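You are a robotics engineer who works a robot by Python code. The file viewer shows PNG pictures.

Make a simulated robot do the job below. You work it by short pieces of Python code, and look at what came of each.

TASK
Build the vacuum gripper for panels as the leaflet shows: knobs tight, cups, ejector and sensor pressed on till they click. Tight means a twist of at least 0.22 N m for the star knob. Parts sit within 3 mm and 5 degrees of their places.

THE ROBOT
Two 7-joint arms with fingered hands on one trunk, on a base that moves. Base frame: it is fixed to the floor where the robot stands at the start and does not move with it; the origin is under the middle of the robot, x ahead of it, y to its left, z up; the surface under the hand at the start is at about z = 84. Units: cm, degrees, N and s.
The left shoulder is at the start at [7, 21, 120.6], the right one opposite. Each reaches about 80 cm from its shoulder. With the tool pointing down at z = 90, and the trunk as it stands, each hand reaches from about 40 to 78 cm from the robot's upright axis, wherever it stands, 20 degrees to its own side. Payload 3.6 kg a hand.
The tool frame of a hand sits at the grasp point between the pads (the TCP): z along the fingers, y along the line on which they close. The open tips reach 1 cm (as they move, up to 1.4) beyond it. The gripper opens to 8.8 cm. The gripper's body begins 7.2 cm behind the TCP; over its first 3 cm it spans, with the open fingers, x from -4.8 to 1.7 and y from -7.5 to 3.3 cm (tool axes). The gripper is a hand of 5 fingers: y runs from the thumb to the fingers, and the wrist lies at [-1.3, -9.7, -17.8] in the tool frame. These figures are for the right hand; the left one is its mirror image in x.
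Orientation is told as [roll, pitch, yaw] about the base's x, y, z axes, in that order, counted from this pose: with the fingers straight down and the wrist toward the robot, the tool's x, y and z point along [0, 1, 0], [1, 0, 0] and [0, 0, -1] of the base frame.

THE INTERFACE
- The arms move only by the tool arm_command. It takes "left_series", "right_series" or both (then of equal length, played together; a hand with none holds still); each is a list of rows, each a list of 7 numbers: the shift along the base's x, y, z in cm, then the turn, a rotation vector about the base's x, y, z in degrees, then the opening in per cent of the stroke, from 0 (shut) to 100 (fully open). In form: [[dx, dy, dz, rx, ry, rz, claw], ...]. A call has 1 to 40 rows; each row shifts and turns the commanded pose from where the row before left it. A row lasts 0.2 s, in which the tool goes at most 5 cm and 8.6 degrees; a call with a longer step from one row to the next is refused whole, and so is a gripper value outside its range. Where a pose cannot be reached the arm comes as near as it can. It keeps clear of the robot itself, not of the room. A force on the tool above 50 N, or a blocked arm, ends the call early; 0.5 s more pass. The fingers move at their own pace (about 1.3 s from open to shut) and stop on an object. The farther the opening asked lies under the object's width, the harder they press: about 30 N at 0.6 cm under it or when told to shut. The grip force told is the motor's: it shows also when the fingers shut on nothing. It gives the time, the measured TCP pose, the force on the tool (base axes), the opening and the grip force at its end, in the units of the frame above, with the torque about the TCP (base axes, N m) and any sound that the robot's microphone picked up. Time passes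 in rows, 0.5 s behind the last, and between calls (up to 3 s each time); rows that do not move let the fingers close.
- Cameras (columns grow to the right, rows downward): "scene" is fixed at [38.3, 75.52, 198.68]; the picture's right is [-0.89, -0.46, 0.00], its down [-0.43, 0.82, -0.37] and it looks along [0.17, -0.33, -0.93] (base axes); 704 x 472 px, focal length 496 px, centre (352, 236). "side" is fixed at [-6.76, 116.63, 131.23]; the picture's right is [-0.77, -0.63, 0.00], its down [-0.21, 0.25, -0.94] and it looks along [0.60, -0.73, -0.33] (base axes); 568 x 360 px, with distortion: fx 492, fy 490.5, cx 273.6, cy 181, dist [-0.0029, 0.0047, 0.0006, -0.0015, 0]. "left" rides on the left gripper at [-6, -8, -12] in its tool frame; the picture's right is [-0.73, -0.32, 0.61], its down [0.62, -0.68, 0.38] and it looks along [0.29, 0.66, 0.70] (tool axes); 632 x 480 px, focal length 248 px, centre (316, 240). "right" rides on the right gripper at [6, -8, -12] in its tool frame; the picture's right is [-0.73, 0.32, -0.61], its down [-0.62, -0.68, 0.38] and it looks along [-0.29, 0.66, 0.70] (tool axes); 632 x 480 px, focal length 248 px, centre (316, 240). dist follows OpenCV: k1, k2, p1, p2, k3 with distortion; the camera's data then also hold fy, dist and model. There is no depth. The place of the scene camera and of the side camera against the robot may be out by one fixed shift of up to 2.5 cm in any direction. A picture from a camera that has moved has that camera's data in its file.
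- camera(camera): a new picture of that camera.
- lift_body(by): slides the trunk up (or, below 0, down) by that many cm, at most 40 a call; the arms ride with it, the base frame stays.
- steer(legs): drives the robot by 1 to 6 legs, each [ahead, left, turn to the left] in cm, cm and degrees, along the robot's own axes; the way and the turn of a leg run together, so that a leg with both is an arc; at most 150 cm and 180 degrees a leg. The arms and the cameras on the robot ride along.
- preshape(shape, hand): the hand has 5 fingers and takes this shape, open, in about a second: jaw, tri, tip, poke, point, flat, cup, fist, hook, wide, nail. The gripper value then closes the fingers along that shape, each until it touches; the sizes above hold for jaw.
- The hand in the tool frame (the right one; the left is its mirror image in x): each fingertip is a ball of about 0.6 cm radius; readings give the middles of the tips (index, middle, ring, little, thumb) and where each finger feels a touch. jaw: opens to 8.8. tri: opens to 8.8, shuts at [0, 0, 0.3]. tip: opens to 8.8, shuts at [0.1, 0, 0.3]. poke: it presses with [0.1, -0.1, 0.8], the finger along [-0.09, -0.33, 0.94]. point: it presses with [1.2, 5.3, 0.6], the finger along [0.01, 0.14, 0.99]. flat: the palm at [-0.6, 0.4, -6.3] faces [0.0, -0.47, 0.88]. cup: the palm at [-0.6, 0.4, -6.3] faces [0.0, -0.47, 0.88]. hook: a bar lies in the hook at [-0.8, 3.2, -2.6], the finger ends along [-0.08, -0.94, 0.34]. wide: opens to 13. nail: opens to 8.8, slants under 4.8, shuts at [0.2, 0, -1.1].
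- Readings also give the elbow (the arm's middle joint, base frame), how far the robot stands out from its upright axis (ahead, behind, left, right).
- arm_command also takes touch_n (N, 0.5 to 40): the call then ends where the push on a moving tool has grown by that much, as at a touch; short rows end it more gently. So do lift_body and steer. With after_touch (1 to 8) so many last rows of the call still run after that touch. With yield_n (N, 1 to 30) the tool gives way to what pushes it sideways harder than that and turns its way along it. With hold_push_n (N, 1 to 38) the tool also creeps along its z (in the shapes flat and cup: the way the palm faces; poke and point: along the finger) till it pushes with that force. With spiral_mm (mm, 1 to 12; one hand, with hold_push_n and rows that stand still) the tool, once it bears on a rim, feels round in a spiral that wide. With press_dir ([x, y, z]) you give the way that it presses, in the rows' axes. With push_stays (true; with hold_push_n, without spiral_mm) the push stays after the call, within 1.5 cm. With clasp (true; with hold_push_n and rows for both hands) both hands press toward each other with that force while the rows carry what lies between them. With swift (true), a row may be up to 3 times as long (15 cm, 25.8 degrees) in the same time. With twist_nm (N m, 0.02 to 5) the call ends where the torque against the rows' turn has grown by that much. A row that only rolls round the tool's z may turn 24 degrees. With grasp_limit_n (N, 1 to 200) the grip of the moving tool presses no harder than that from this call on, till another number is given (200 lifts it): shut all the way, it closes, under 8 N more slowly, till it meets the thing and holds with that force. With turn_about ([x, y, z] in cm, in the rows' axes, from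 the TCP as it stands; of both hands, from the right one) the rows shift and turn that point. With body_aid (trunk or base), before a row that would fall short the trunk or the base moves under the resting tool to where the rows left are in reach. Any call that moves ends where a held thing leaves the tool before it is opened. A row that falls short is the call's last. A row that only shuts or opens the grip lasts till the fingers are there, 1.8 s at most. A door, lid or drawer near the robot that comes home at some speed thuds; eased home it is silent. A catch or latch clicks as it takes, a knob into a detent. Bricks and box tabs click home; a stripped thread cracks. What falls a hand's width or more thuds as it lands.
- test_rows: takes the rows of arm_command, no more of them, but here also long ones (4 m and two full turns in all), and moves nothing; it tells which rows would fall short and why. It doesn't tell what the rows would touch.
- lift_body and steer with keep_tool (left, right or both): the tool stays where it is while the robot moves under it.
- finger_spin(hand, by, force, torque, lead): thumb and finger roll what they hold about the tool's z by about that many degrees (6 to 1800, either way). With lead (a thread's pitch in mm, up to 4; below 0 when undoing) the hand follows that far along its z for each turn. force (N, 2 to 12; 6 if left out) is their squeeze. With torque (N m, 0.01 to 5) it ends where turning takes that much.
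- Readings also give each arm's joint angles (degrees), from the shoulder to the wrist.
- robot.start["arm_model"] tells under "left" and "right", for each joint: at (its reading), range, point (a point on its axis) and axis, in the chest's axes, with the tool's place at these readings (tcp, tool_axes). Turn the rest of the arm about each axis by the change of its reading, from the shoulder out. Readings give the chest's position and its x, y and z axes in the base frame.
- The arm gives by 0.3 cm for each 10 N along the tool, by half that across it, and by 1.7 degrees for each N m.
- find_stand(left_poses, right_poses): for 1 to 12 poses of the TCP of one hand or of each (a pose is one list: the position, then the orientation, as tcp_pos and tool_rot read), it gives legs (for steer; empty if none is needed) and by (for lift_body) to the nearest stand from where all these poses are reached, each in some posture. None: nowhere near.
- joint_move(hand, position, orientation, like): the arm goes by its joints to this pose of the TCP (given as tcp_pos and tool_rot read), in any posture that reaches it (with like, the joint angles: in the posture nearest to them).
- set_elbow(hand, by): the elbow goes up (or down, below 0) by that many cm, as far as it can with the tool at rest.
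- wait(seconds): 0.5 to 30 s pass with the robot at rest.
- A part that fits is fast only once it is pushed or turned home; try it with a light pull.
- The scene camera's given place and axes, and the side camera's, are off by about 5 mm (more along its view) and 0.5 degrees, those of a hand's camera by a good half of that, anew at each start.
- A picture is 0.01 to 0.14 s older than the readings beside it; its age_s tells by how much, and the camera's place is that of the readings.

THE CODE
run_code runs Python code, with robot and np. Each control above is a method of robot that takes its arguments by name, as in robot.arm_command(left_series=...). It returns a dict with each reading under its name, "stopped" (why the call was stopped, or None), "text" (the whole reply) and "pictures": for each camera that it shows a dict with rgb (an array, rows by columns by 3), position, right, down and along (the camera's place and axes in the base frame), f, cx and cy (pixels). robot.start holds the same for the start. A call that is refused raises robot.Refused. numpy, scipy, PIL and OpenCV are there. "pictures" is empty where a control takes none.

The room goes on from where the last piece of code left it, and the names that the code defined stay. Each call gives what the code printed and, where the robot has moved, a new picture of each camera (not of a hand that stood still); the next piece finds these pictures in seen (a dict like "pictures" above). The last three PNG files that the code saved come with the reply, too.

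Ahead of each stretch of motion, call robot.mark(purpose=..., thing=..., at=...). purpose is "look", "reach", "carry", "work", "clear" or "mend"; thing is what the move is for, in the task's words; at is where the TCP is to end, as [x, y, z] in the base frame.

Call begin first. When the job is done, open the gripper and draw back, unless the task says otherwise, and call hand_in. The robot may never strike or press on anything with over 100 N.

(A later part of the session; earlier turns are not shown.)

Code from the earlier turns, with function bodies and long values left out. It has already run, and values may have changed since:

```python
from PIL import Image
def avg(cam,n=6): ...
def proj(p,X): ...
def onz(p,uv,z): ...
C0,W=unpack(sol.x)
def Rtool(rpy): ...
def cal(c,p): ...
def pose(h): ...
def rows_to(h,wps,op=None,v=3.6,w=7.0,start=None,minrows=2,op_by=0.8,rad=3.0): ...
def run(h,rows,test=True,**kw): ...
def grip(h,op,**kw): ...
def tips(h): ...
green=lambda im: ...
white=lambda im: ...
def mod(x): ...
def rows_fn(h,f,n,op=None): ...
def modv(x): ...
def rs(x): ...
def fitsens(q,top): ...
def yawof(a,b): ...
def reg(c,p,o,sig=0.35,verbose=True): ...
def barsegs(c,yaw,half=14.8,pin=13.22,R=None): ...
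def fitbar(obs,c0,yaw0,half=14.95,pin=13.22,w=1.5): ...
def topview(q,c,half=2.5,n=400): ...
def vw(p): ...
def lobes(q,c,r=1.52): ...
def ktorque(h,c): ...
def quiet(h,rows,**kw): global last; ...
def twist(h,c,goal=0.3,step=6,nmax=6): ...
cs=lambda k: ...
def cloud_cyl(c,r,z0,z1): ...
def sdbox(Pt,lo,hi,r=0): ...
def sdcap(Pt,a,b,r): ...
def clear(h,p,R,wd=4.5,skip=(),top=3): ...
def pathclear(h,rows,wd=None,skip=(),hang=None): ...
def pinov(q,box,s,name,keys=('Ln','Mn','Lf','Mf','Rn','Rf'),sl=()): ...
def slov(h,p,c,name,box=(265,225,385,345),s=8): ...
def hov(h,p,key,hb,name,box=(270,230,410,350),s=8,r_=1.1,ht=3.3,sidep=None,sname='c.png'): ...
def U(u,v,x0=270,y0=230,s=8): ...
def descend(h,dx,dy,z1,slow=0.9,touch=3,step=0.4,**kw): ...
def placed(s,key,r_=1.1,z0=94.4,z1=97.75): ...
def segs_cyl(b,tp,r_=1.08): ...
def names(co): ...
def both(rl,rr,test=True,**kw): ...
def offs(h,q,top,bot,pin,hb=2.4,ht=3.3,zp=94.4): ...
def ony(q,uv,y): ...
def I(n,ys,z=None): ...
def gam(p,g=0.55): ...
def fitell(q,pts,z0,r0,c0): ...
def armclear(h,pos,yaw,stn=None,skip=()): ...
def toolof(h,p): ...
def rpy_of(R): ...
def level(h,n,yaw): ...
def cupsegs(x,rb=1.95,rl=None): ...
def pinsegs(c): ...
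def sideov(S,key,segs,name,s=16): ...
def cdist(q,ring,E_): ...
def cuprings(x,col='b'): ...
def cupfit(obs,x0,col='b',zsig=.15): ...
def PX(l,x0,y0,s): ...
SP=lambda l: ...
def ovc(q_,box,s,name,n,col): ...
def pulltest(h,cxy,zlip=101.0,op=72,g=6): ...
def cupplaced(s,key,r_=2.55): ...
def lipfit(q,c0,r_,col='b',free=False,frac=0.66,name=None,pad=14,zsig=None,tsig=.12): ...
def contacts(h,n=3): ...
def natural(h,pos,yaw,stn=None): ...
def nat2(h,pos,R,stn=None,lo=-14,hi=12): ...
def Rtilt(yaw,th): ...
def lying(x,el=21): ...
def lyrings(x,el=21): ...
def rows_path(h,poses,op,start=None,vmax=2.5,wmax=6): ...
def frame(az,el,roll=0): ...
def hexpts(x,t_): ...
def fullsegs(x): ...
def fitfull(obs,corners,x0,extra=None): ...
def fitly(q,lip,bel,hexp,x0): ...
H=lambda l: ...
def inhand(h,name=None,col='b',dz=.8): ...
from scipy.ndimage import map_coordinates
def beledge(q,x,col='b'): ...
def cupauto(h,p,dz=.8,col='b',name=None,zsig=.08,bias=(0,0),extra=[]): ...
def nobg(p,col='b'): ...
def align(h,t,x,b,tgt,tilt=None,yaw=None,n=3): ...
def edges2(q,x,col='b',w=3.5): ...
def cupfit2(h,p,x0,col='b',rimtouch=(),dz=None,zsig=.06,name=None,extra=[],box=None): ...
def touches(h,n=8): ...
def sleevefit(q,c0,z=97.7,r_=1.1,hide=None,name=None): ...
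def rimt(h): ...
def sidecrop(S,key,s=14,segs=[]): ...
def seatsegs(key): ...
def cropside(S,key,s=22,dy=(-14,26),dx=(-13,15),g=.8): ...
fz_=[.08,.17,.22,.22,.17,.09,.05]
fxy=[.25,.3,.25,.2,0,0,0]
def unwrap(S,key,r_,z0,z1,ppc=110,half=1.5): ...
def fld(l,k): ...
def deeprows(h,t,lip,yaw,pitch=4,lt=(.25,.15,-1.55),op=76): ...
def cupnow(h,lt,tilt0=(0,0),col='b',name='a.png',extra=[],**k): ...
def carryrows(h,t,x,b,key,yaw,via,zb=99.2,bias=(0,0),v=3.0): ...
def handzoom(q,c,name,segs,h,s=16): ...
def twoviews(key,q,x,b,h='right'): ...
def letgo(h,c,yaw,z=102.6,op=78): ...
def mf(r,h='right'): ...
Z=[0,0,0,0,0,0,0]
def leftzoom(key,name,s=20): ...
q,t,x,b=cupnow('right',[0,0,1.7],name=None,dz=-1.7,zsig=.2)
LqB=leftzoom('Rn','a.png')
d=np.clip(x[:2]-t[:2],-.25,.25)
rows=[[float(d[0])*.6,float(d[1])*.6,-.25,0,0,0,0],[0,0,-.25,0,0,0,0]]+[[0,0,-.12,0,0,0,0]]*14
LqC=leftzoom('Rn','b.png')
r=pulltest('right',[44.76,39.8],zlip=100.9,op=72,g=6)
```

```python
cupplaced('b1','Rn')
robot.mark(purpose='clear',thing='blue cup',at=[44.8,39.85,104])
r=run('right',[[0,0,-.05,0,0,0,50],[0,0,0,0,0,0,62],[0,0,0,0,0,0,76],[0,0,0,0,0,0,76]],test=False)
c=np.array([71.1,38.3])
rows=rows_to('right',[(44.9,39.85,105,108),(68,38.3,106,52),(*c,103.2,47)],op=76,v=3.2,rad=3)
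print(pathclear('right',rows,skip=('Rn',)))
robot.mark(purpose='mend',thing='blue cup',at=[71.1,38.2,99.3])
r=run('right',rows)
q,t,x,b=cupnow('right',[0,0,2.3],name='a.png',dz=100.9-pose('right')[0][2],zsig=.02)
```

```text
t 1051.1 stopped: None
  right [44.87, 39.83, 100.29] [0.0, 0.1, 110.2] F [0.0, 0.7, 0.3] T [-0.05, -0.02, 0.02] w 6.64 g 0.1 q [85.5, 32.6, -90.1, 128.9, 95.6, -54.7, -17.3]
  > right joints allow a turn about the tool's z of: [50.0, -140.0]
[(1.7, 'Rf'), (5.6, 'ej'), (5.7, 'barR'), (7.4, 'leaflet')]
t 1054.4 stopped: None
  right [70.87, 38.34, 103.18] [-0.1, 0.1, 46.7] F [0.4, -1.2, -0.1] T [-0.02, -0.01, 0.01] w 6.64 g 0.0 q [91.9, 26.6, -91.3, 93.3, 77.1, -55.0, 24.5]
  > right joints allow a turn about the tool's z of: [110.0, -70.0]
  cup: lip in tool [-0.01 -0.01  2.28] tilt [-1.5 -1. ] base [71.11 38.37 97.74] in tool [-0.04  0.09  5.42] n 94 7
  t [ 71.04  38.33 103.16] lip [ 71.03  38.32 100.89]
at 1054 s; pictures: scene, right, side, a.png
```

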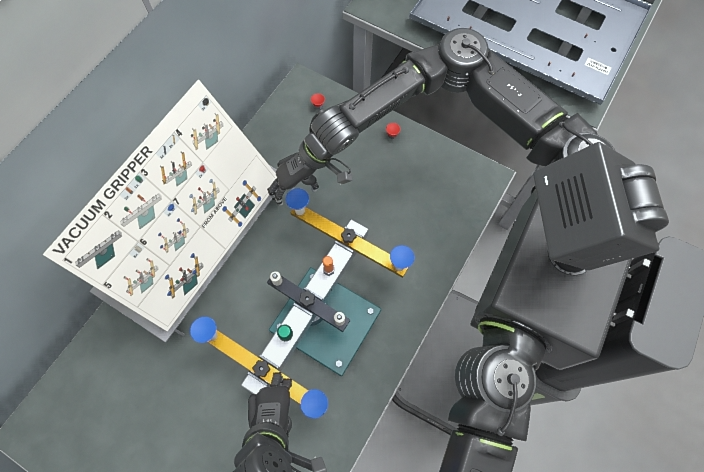

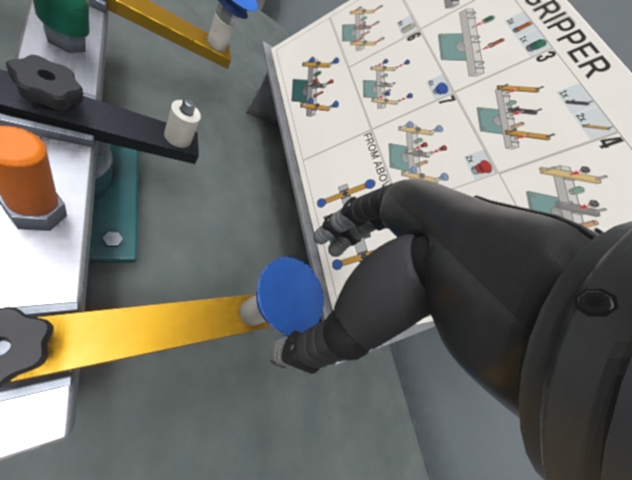

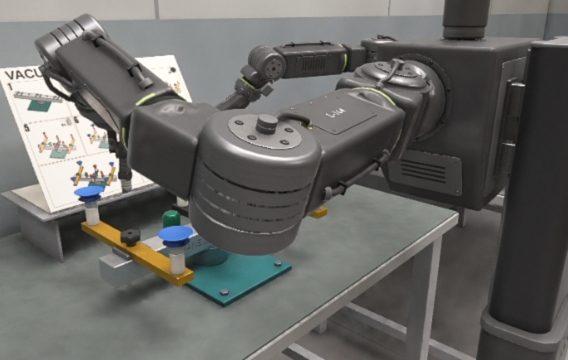

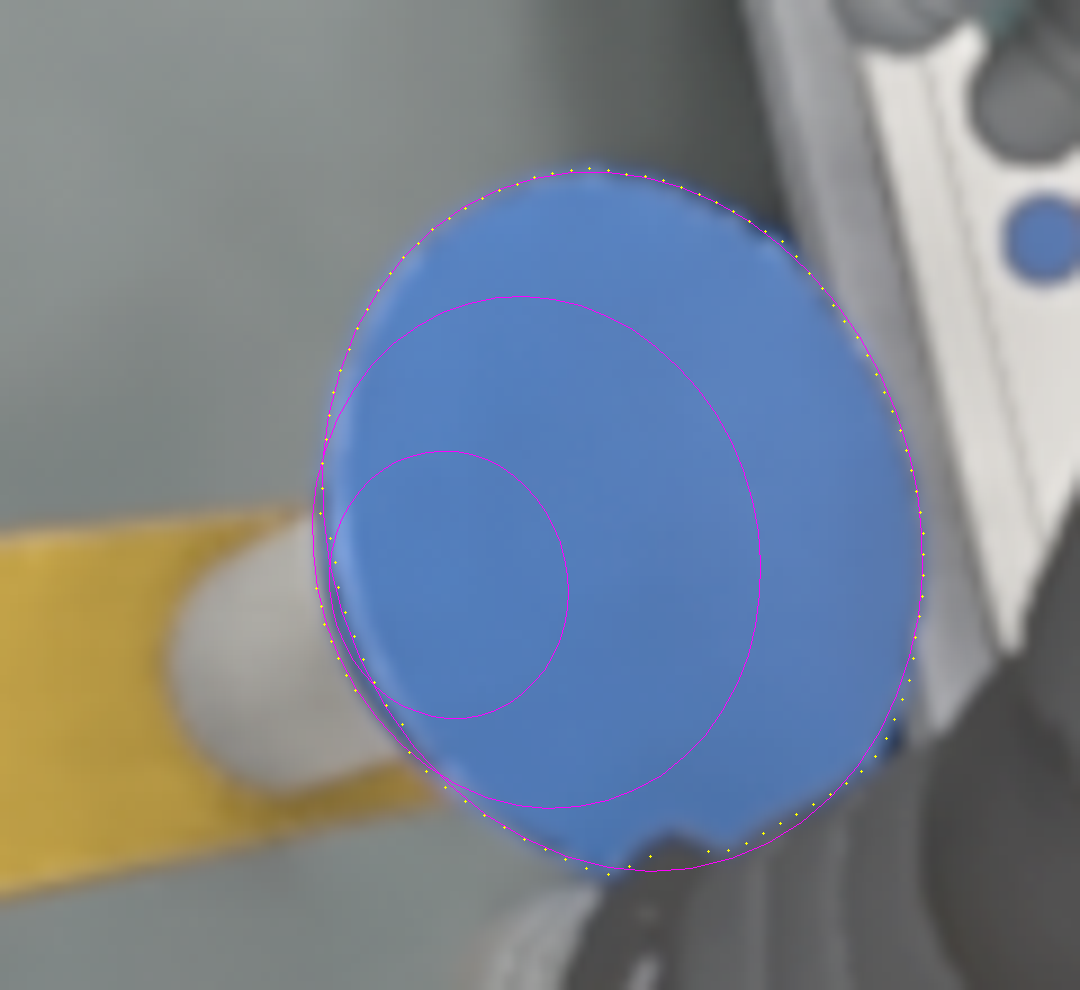

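```python
def unwrap2(q,key,r_,z0,z1,ppc=110,half=1.6):
    c=W[key][:2]; d=q['position'][:2]-c; d/=np.linalg.norm(d); l=np.array([-d[1],d[0]])
    zs=np.arange(z1,z0,-1/ppc); ss=np.arange(-half,half,1/ppc); Z_,Ss=np.meshgrid(zs,ss,indexing='ij')
    dep=np.sqrt(np.clip(r_**2-Ss**2,0,None))
    X=np.c_[(c[0]+l[0]*Ss+d[0]*dep).ravel(),(c[1]+l[1]*Ss+d[1]*dep).ravel(),Z_.ravel()]; uv=proj(q,X)
    im=np.stack([map_coordinates(q['rgb'][...,k].astype(float),[uv[:,1]-.5,uv[:,0]-.5],order=3).reshape(Z_.shape) for k in range(3)],-1)
    im=(im-60)*2.2
    print(key,'view az',round(np.degrees(np.arctan2(d[1],d[0])),1))
    return Image.fromarray(im.clip(0,255).astype(np.uint8))
Lq=cal('left',avg('left',30)); qS=dict(C0['side']); qS['rgb']=avg('side',30)['rgb']
ims=[unwrap2(Lq,'Rn',1.1,96.5,100),unwrap2(Lq,'Rf',1.1,96.5,100),unwrap2(qS,'Lf',1.1,96.5,100),unwrap2(qS,'Ln',1.1,96.5,100)]
w_,h_=ims[0].size; M=Image.new('RGB',(w_*4,h_))
for i,im in enumerate(ims): M.paste(im,(i*w_,0))
M.save('a.png')
```

```text
Rn view az 96.0
Rf view az 125.5
Lf view az 150.9
Ln view az 141.4
at 1054 s; pictures: a.png
```

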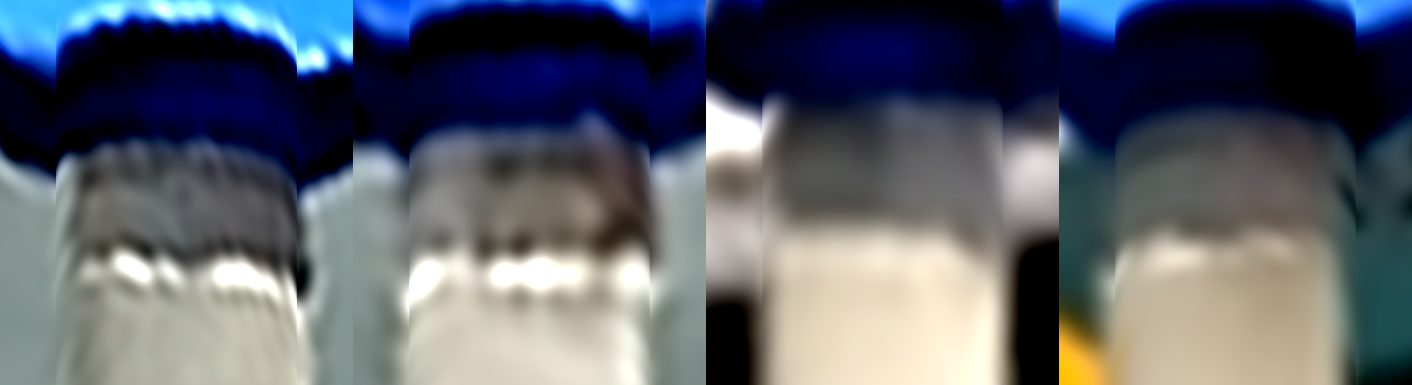

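```python
r=run('right',deeprows('right',t,x[:3]+[.03,0,.03],47,pitch=5,lt=(.18,.12,-1.65)),touch_n=4)
assert not r['stopped']
r=run('right',[Z]*3,test=False,grasp_limit_n=6); tips('right')
r=run('right',[[0,0,.15,0,0,0,0],[0,0,.25,0,0,0,0],[0,0,.3,0,0,0,0],[0,0,.3,0,0,0,0]],test=False,touch_n=5); tips('right')
if not r['stopped']:
    rows=[[0,0,.5,0,0,2,0],[0,0,1.0,0,0,4,0],[0,0,1.4,0,0,5,0],[0,0,1.4,0,0,5,0],[0,0,1.0,0,0,4,0],[0,0,.5,0,0,2,0]]
    r=run('right',rows); tips('right')
q,t,x,b=cupnow('right',[.2,.05,-1.75],extra=pinsegs(W['Rf']))
```

```text
target [71.01 38.   99.28]
t 1056.6 stopped: None
  right [70.98, 37.89, 99.41] [-0.1, 5.0, 46.9] F [0.1, 0.1, -0.5] T [0.03, 0.02, -0.01] w 6.64 g 0.1 q [90.6, 24.2, -94.5, 89.3, 79.0, -55.4, 22.0]
  > right joints allow a turn about the tool's z of: [110.0, -60.0]
t 1059.1 stopped: None
  right [70.99, 37.86, 99.39] [-0.1, 5.0, 46.9] F [-0.1, -0.2, -0.5] T [-0.01, -0.02, -0.03] w 2.99 g 4.5 q [90.6, 24.2, -94.5, 89.3, 78.9, -55.4, 22.0]
  > right joints allow a turn about the tool's z of: [110.0, -60.0]
  tips [[0.77, 2.19, 0.38], [-0.71, 1.67, 0.3], [-1.96, -0.58, -5.07], [-2.96, -0.71, -5.6], [-0.04, -2.34, 0.19]] [('right_touch', [[0.77, 2.59, -1.96], [-0.63, 1.55, 0.0], None, None, [-0.01, -2.42, -1.23]])]
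t 1060.4 stopped: None
  right [70.9, 38.17, 100.24] [-0.1, 5.0, 46.9] F [-0.1, 0.3, -0.6] T [0.02, 0.02, 0.03] w 2.99 g 4.6 q [91.4, 24.2, -93.8, 89.3, 79.8, -56.4, 21.7]
  > right joints allow a turn about the tool's z of: [110.0, -60.0]
  tips [[0.77, 2.19, 0.38], [-0.71, 1.67, 0.3], [-2.06, -0.52, -5.31], [-3.05, -0.6, -5.69], [-0.04, -2.34, 0.19]] [('right_touch', [[0.78, 2.59, -1.97], [-0.61, 1.57, -0.05], None, None, [-0.07, -2.41, -1.28]])]
t 1062.1 stopped: None
  right [70.93, 37.92, 106.09] [0.1, 5.1, 69.0] F [-0.7, 0.0, -0.1] T [0.04, -0.01, -0.01] w 2.99 g 4.0 q [92.8, 23.0, -86.3, 81.5, 97.9, -63.6, -11.6]
  > right joints allow a turn about the tool's z of: [120.0, -40.0]
  tips [[0.77, 2.19, 0.38], [-0.71, 1.67, 0.3], [-2.06, -0.52, -5.31], [-3.05, -0.6, -5.69], [-0.04, -2.34, 0.19]] [('right_touch', [[0.86, 2.61, -2.12], [-0.52, 1.58, 0.07], None, None, [0.06, -2.37, -1.3]])]
  cup: lip in tool [ 0.23  0.03 -1.65] tilt [-1.7 -1.8] base [ 70.82  38.4  104.62] in tool [0.16 0.44 1.47] n 57 18
  t [ 70.86  38.05 106.12] lip [ 70.72  38.3  107.77]
at 1062 s; pictures: scene, right, side, a.png
```

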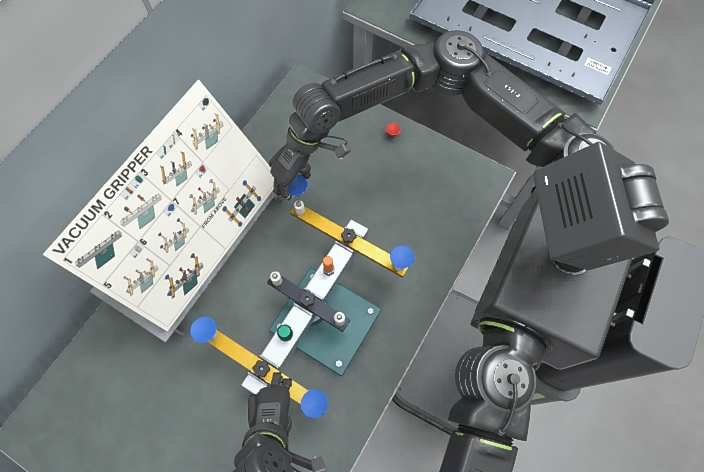

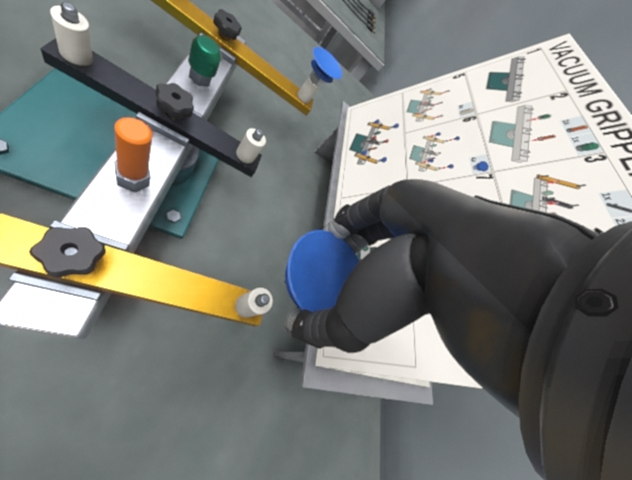

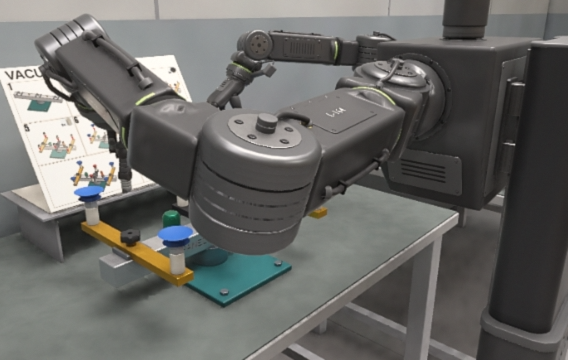

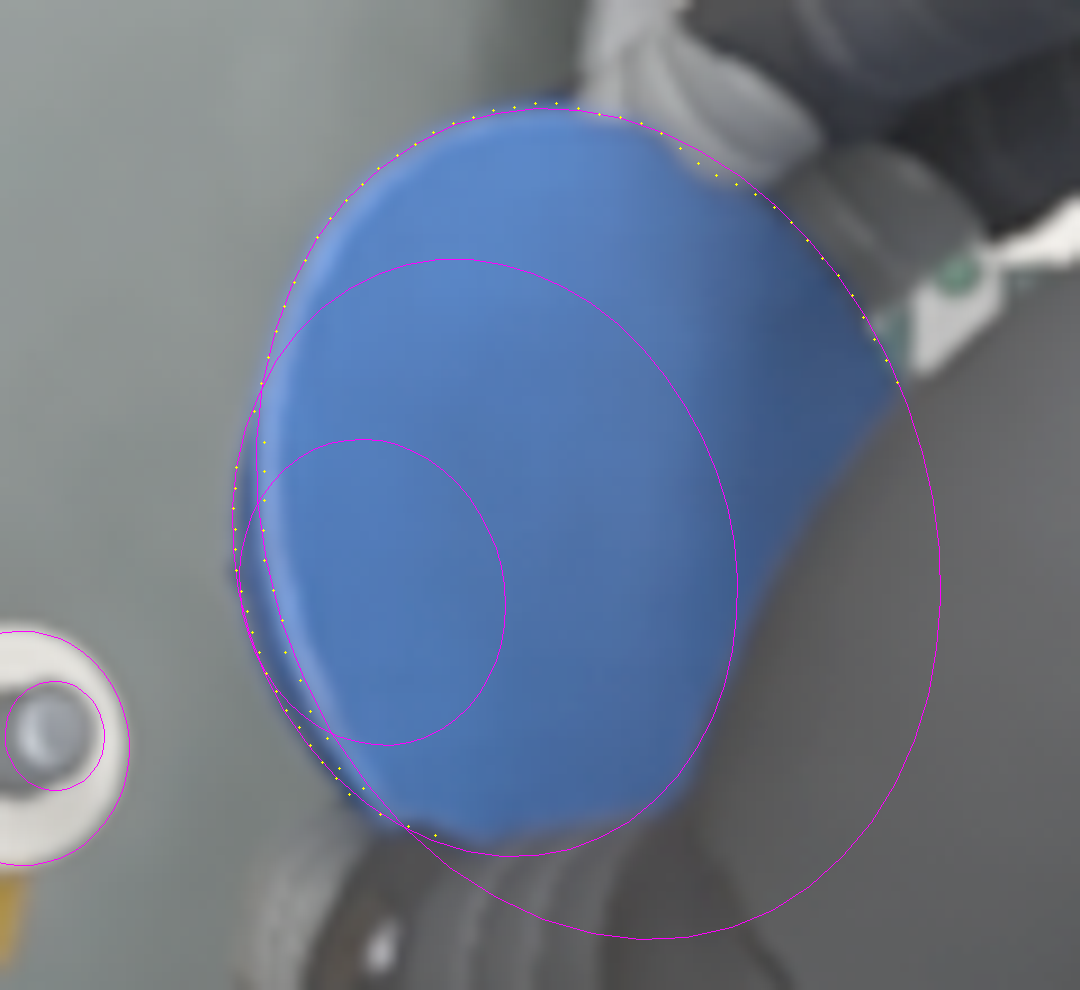

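```python
pin=np.array([71.1,38.33])
rw=np.array(align('right',t,x,b,np.r_[pin,98.85],tilt=(-1.3,-1.2),n=2)).sum(0)
rows=[[rw[0]*a,rw[1]*a,rw[2]*c,rw[3]*a,rw[4]*a,0,0] for a,c in zip(fxy,fz_)]
r=run('right',[list(map(float,k)) for k in rows]); tips('right')
q,t,x,b=cupnow('right',[.2,.05,-1.7],name=None)
Lq=twoviews('Rf',q,x,b)
```

```text
shift [ 0.32 -0.04 -5.76] turn [-1.2  1.3  0. ]
t 1064.1 stopped: None
  right [71.19, 37.89, 100.45] [1.0, 6.6, 69.2] F [0.1, -0.7, -0.5] T [-0.04, -0.02, 0.03] w 2.96 g 4.0 q [87.2, 21.8, -88.0, 79.2, 94.9, -60.8, -13.5]
  > right joints allow a turn about the tool's z of: [120.0, -40.0]
  tips [[0.8, 2.11, 0.33], [-0.71, 1.67, 0.3], [-2.03, -0.34, -5.22], [-3.05, -0.6, -5.69], [-0.04, -2.34, 0.19]] [('right_touch', [[0.78, 2.06, -0.45], [-0.61, 1.51, 0.07], None, None, [0.1, -2.48, -1.23]])]
  cup: lip in tool [ 0.26  0.01 -1.68] tilt [-0.3 -2. ] base [71.31 38.32 98.95] in tool [0.22 0.48 1.43] n 56 17
  t [ 71.43  37.94 100.42] lip [ 71.29  38.21 102.1 ]
at 1064 s; pictures: scene, right, side, a.png, b.png
```

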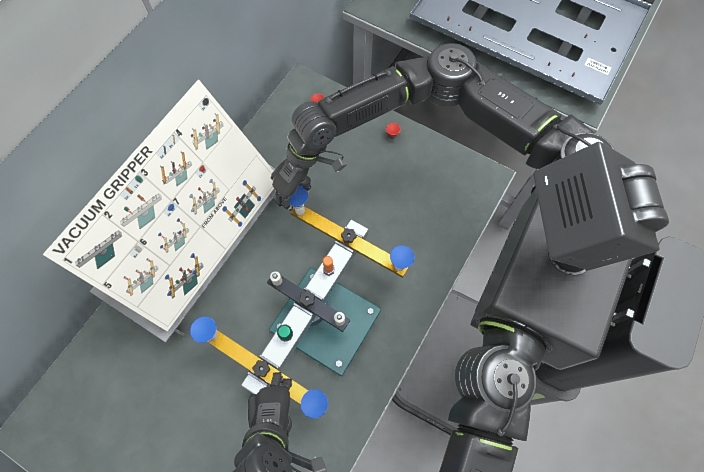

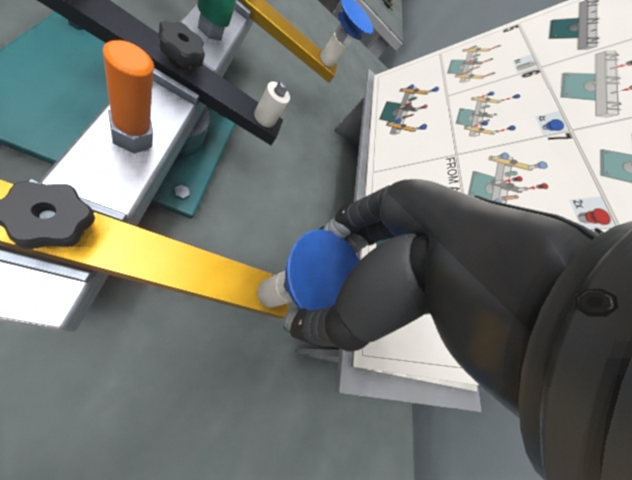

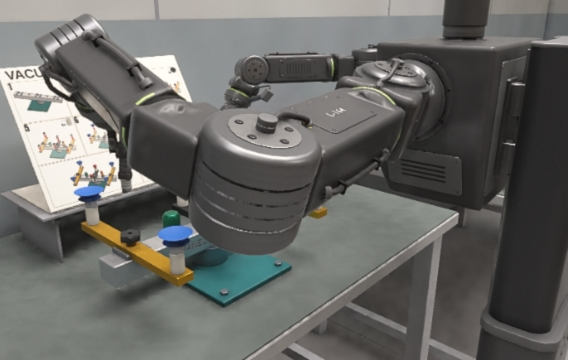

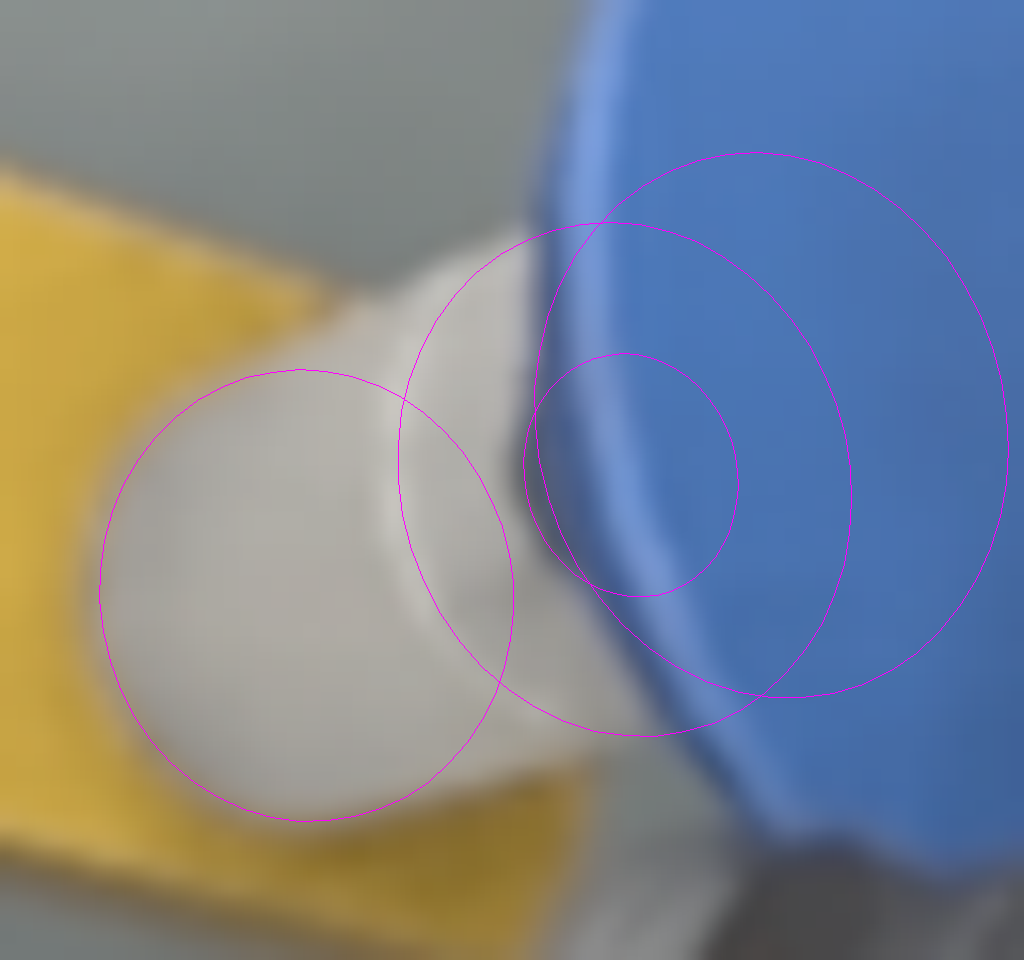

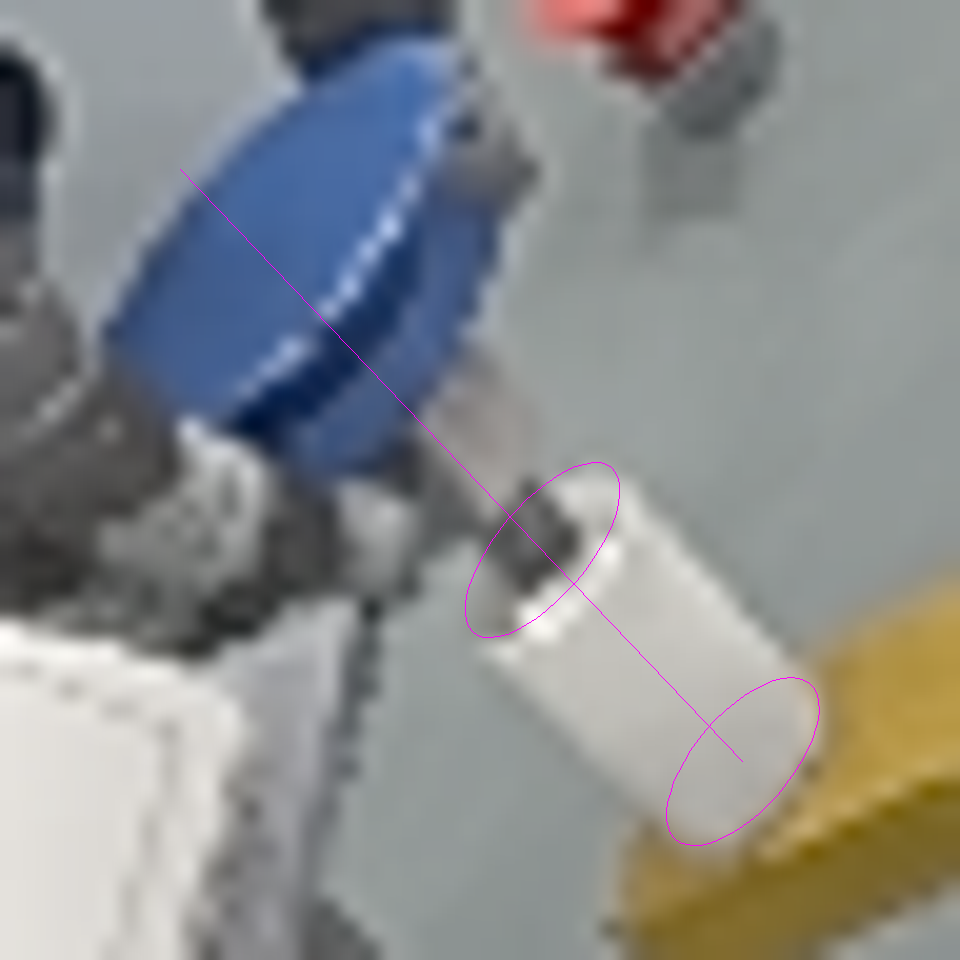

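```python
u0=np.ravel(proj(q,np.r_[b[:2],97.7])); pin=onz(q,u0+np.array([-15,6])/16,97.7); print(pin-b)
rows=align('right',t,x,b,np.r_[pin[:2],b[2]-.2],tilt=(0,-1.2),n=2)+[[0,0,-.13,0,0,0,0]]*5+[Z]*3
r=run('right',rows,touch_n=5); tips('right'); mf(r)
q,t,x,b=cupnow('right',[.2,.05,-1.7],name=None)
Lq=twoviews('Rf',q,x,b)
```

```text
[-0.07 -0.04 -1.25]
  shift [-0.07 -0.01 -0.19] turn [-1.2  0.   0. ]
t 1066.2 stopped: None
  right [71.23, 37.89, 99.55] [0.4, 7.6, 69.1] F [-0.3, 0.0, -0.5] T [0.01, 0.0, 0.03] w 2.91 g 3.6 q [86.9, 21.4, -88.8, 79.3, 93.6, -60.7, -12.8]
  > right joints allow a turn about the tool's z of: [120.0, -40.0]
  tips [[0.8, 2.11, 0.33], [-0.71, 1.67, 0.3], [-2.03, -0.34, -5.22], [-3.05, -0.6, -5.69], [0.02, -2.31, 0.36]] [('right_touch', [[0.79, 2.1, -0.55], [-0.5, 1.53, 0.09], None, None, [0.08, -2.41, -1.31]])]
    ['right_mean force: [-0.42, -0.28, -0.33]']
  cup: lip in tool [ 0.27 -0.03 -1.71] tilt [-0.9 -0.8] base [71.11 38.21 98.19] in tool [0.22 0.45 1.4 ] n 56 16
  t [71.23 37.88 99.64] lip [ 71.06  38.16 101.34]
at 1066 s; pictures: scene, right, side, a.png, b.png
```

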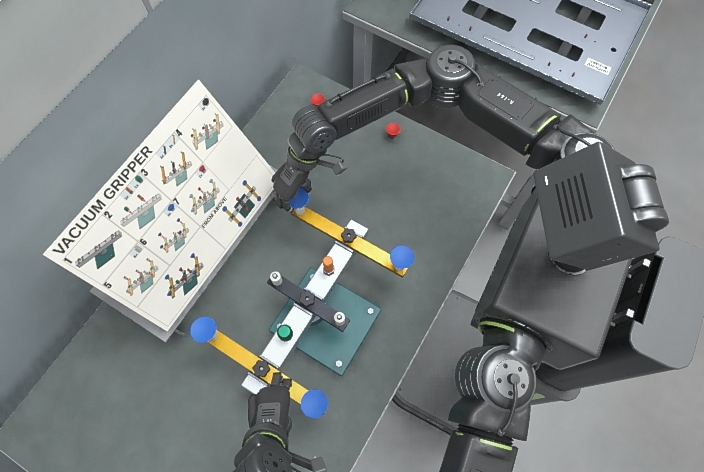

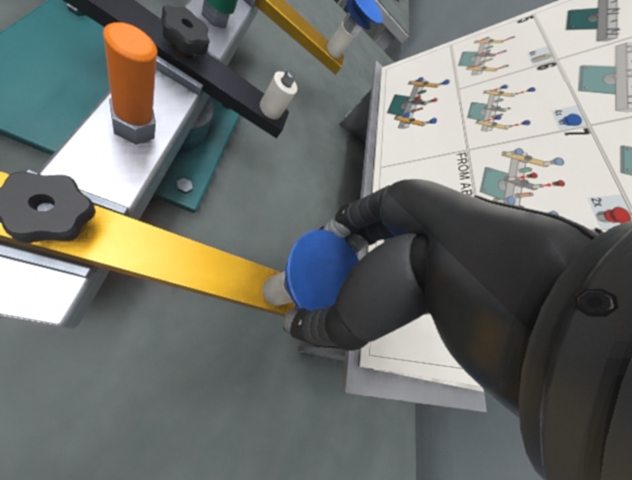

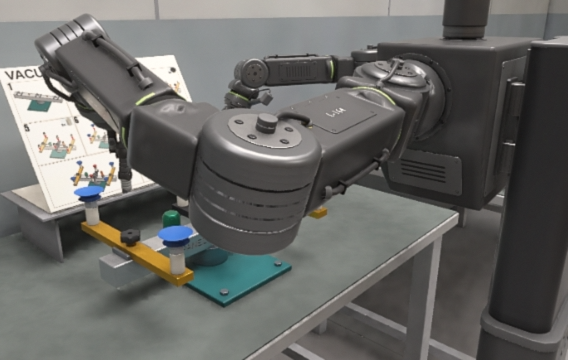

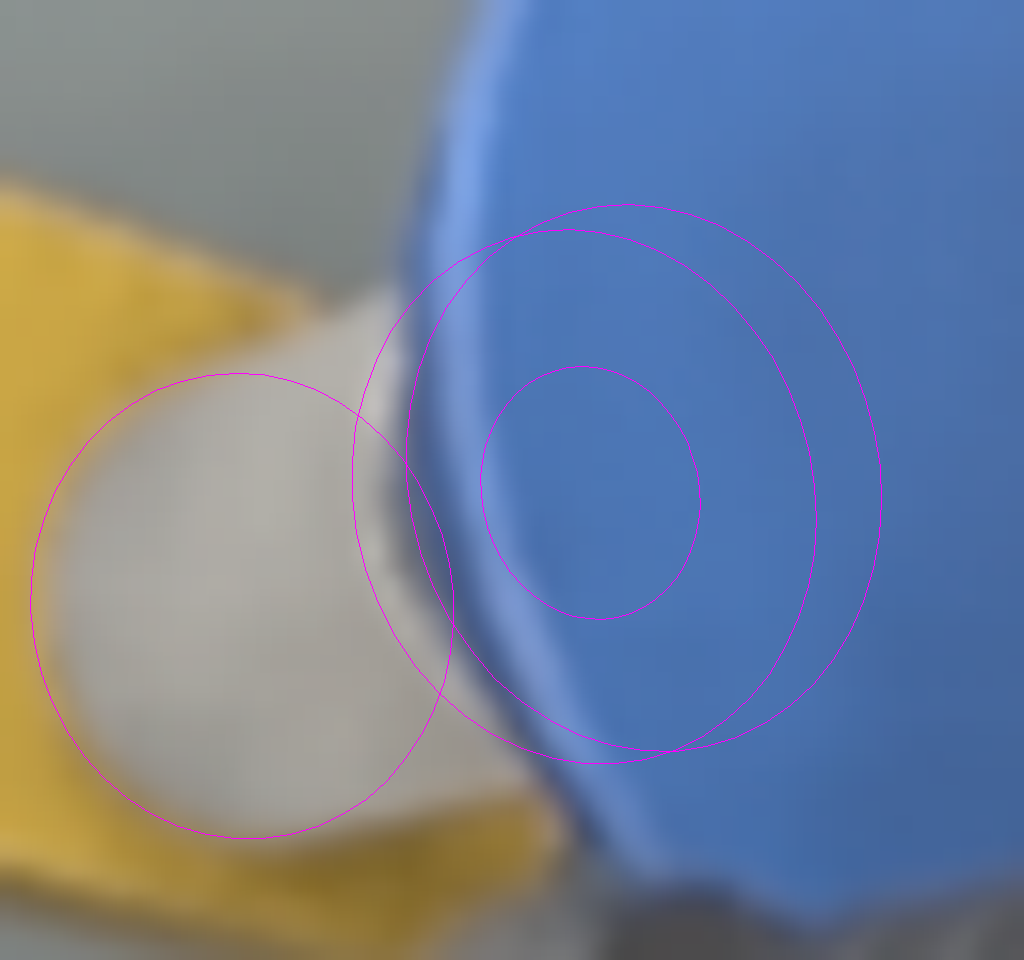

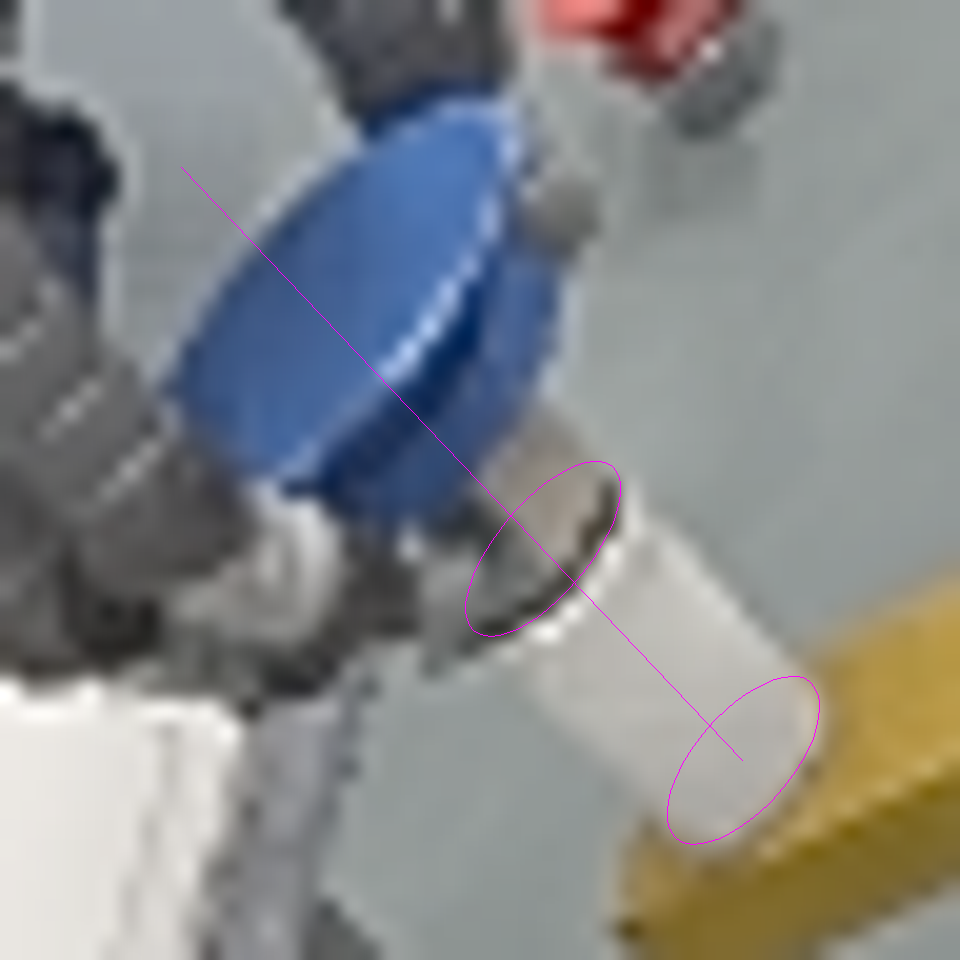

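```python
r=run('right',[[-.05,-.12,-.08,0,0,0,0]]+[Z]*3,touch_n=5); mf(r)
r=letgo('right',[71.1,38.2],69)
q,t,x,b=cupnow('right',[0,0,1.7],name=None,dz=-1.7,zsig=.2)
LqB2=twoviews('Rf',q,x,b)
ims=[unwrap2(q_,k,1.1,96.0,101) for q_,k in ((LqB2,'Rf'),(Lq,'Rf'),(LqB,'Rn'),(LqC,'Rn'))]
w_,h_=ims[0].size; M=Image.new('RGB',(w_*4,h_))
for i,im in enumerate(ims): M.paste(im,(i*w_,0))
M.save('c.png')
```

```text
t 1067.2 stopped: None
  right [71.17, 37.81, 99.4] [0.4, 7.6, 69.1] F [0.1, -0.1, -0.1] T [0.0, -0.02, 0.01] w 2.95 g 4.2 q [86.8, 21.5, -88.7, 79.3, 93.6, -60.6, -13.0]
  > right joints allow a turn about the tool's z of: [120.0, -40.0]
    ['right_mean force: [-0.71, 0.27, 0.24]']
t 1070.2 stopped: None
  right [71.17, 37.79, 99.39] [0.4, 7.6, 69.1] F [0.5, -0.4, -0.2] T [-0.03, -0.02, 0.01] w 6.92 g 0.0 q [86.8, 21.5, -88.7, 79.3, 93.6, -60.6, -13.0]
  > right joints allow a turn about the tool's z of: [120.0, -40.0]
t 1072.1 stopped: None
  right [71.08, 38.14, 102.54] [-0.2, 0.2, 69.0] F [0.7, 0.2, -0.4] T [0.01, 0.0, 0.03] w 6.93 g 0.0 q [87.1, 25.4, -86.1, 84.4, 94.3, -56.1, -12.5]
  > right joints allow a turn about the tool's z of: [130.0, -50.0]
  cup: lip in tool [0.11 0.06 1.58] tilt [-0.8 -1.7] base [71.11 38.46 97.83] in tool [0.1  0.17 4.73] n 96 13
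  t [ 71.15  38.28 102.56] lip [ 71.07  38.36 100.98]
Rf view az 125.5
Rf view az 125.5
Rn view az 96.0
Rn view az 96.0
at 1072 s; pictures: scene, right, side, a.png, b.png, c.png
```

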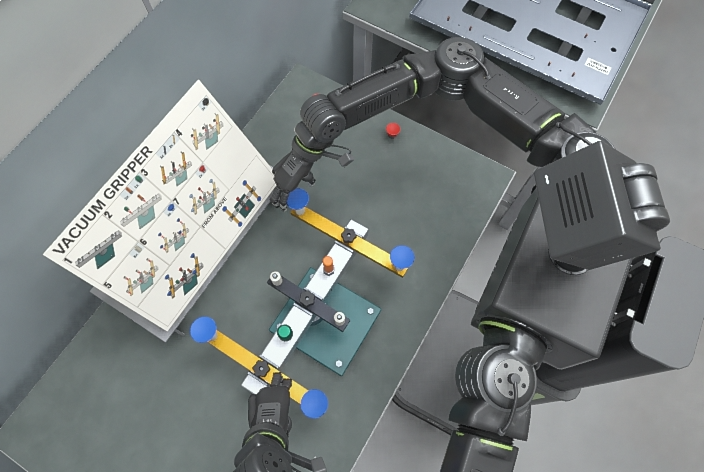

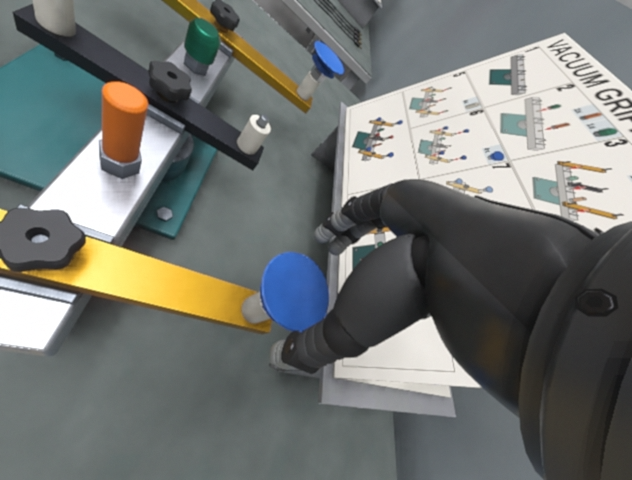

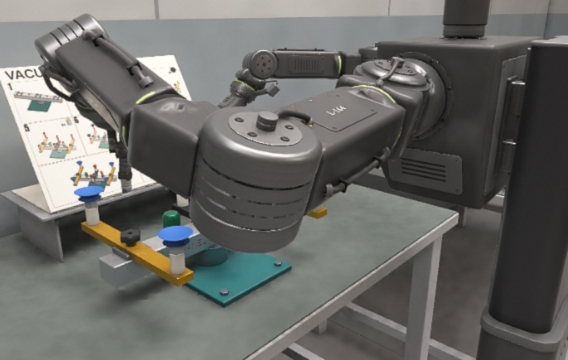

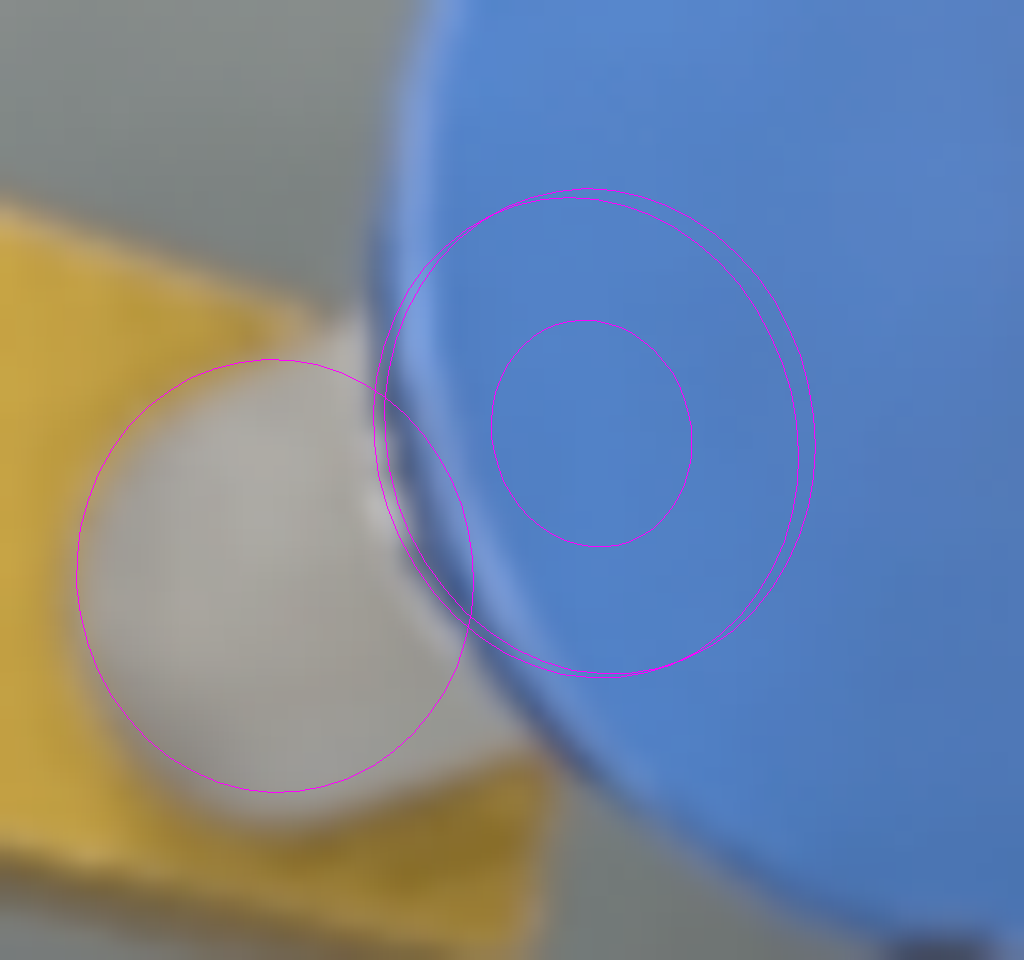

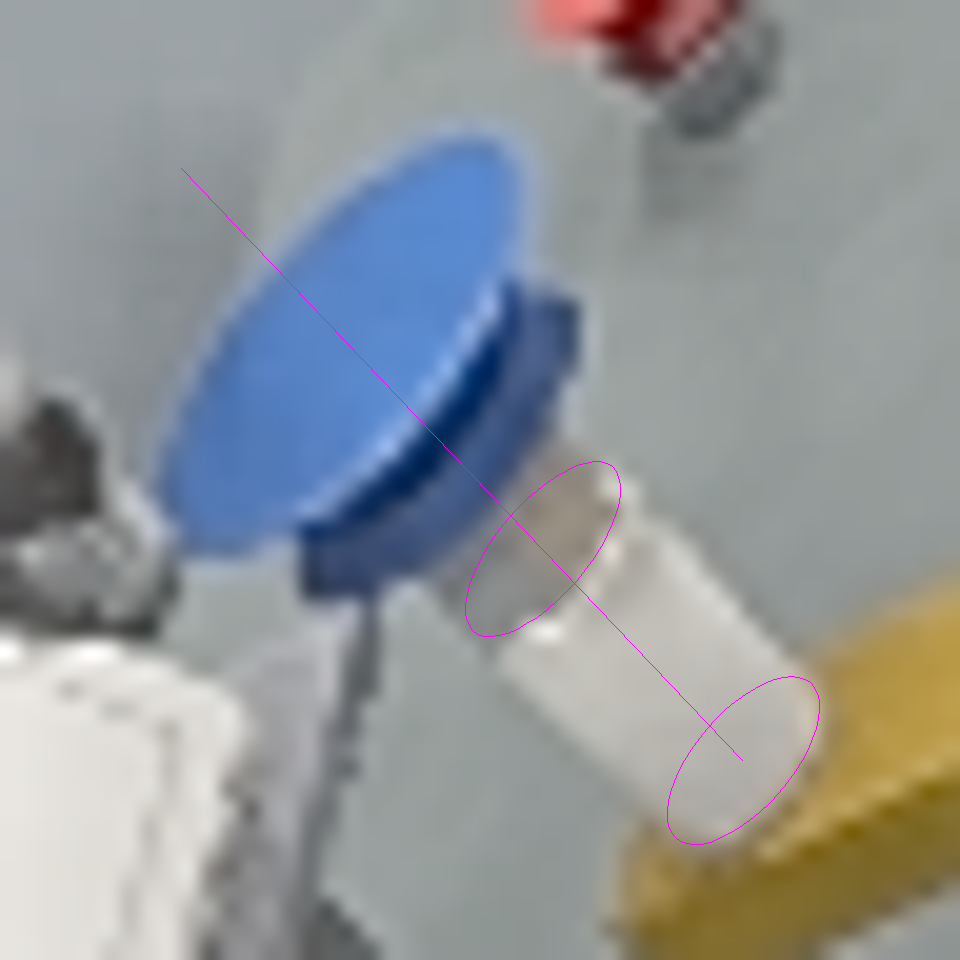

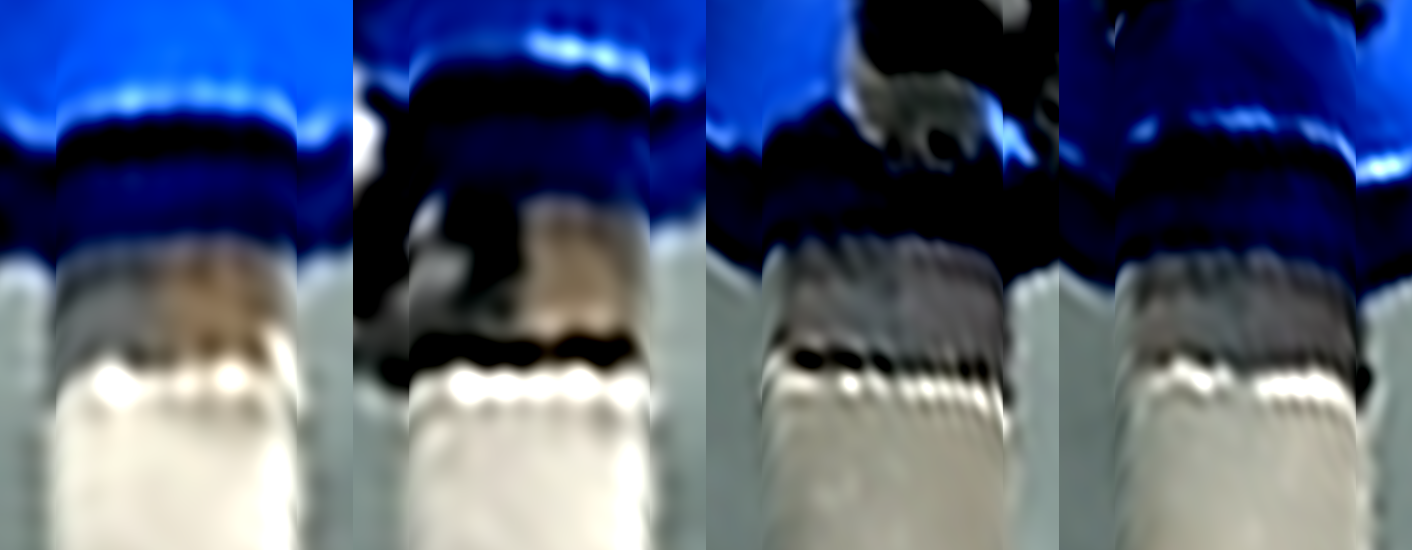

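```python
robot.mark(purpose='mend',thing='blue cup',at=[62,21,85.7])
r=run('right',deeprows('right',t,np.r_[71.1,38.33,100.93],69,pitch=5,lt=(.18,.12,-1.65),op=78),touch_n=4)
assert not r['stopped']
r=run('right',[Z]*3,test=False,grasp_limit_n=6); tips('right')
r=run('right',[[0,0,.15,0,0,0,0],[0,0,.25,0,0,0,0],[0,0,.4,0,0,0,0],[0,0,.5,0,0,0,0]],test=False,touch_n=5); tips('right')
q,t,x,b=cupnow('right',[.2,.05,-1.75])
for y in (-55,-70,-85):
    print(y,nat2('left',[62,21,85.6],Rtool([0,4,y])),clear('left',np.array([62,21,85.6]),Rtool([0,4,y]),6.8,()))
```

```text
target [71.17 38.02 99.3 ]
t 1074.1 stopped: None
  right [71.06, 37.9, 99.45] [0.3, 4.8, 69.2] F [0.0, 0.3, -1.5] T [0.01, -0.01, -0.01] w 6.93 g 0.0 q [85.6, 23.0, -88.1, 81.1, 93.1, -58.0, -13.2]
  > right joints allow a turn about the tool's z of: [130.0, -40.0]
t 1076.8 stopped: None
  right [71.08, 37.9, 99.44] [0.3, 4.8, 69.2] F [-0.1, 0.4, 0.1] T [-0.01, -0.06, 0.01] w 2.95 g 4.4 q [85.6, 23.1, -88.1, 81.1, 93.1, -57.9, -13.2]
  > right joints allow a turn about the tool's z of: [130.0, -40.0]
  tips [[0.75, 1.96, 0.33], [-0.79, 1.6, 0.19], [-2.09, -0.57, -5.04], [-2.91, -0.65, -5.49], [-0.13, -2.56, 0.31]] [('right_touch', [[0.68, 2.03, -0.41], [-0.58, 1.39, 0.13], None, None, [0.1, -2.58, -1.42]])]
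t 1078.1 stopped: None
  right [71.18, 37.82, 100.62] [0.2, 4.8, 69.2] F [0.2, 0.5, -0.5] T [0.0, -0.02, 0.01] w 2.94 g 4.1 q [86.6, 23.1, -87.3, 81.4, 93.7, -59.2, -12.9]
  > right joints allow a turn about the tool's z of: [130.0, -40.0]
  tips [[0.73, 1.92, 0.25], [-0.69, 1.52, 0.29], [-2.14, -0.47, -5.2], [-3.06, -0.6, -5.66], [-0.15, -2.51, 0.17]] [('right_touch', [[0.7, 2.03, -0.51], [-0.64, 1.24, 0.04], None, None, [-0.01, -2.62, -1.28]])]
  cup: lip in tool [ 0.22 -0.15 -1.68] tilt [-1.3 -3.9] base [71.1  38.34 99.32] in tool [0.21 0.33 1.43] n 57 16
  t [ 71.23  38.07 100.78] lip [ 71.03  38.13 102.46]
-55 (26, array([ 69.,   3., -95.,  82.,  52., -53.,  33.]), array([ 51.,  57., 109.])) [(5.3, 'beam'), (6.7, 'knobR'), (7.8, 'barR')]
-70 (26, array([ 69.,   4., -93.,  78.,  65., -49.,   8.]), array([ 51.,  57., 109.])) [(5.3, 'beam'), (6.5, 'knobR'), (7.3, 'Rf')]
-85 (25, array([ 68.,   2., -91.,  72.,  79., -50., -18.]), array([ 51.,  56., 109.])) [(5.6, 'beam'), (5.7, 'Rf'), (6.9, 'knobR')]
at 1078 s; pictures: scene, right, side, a.png
```

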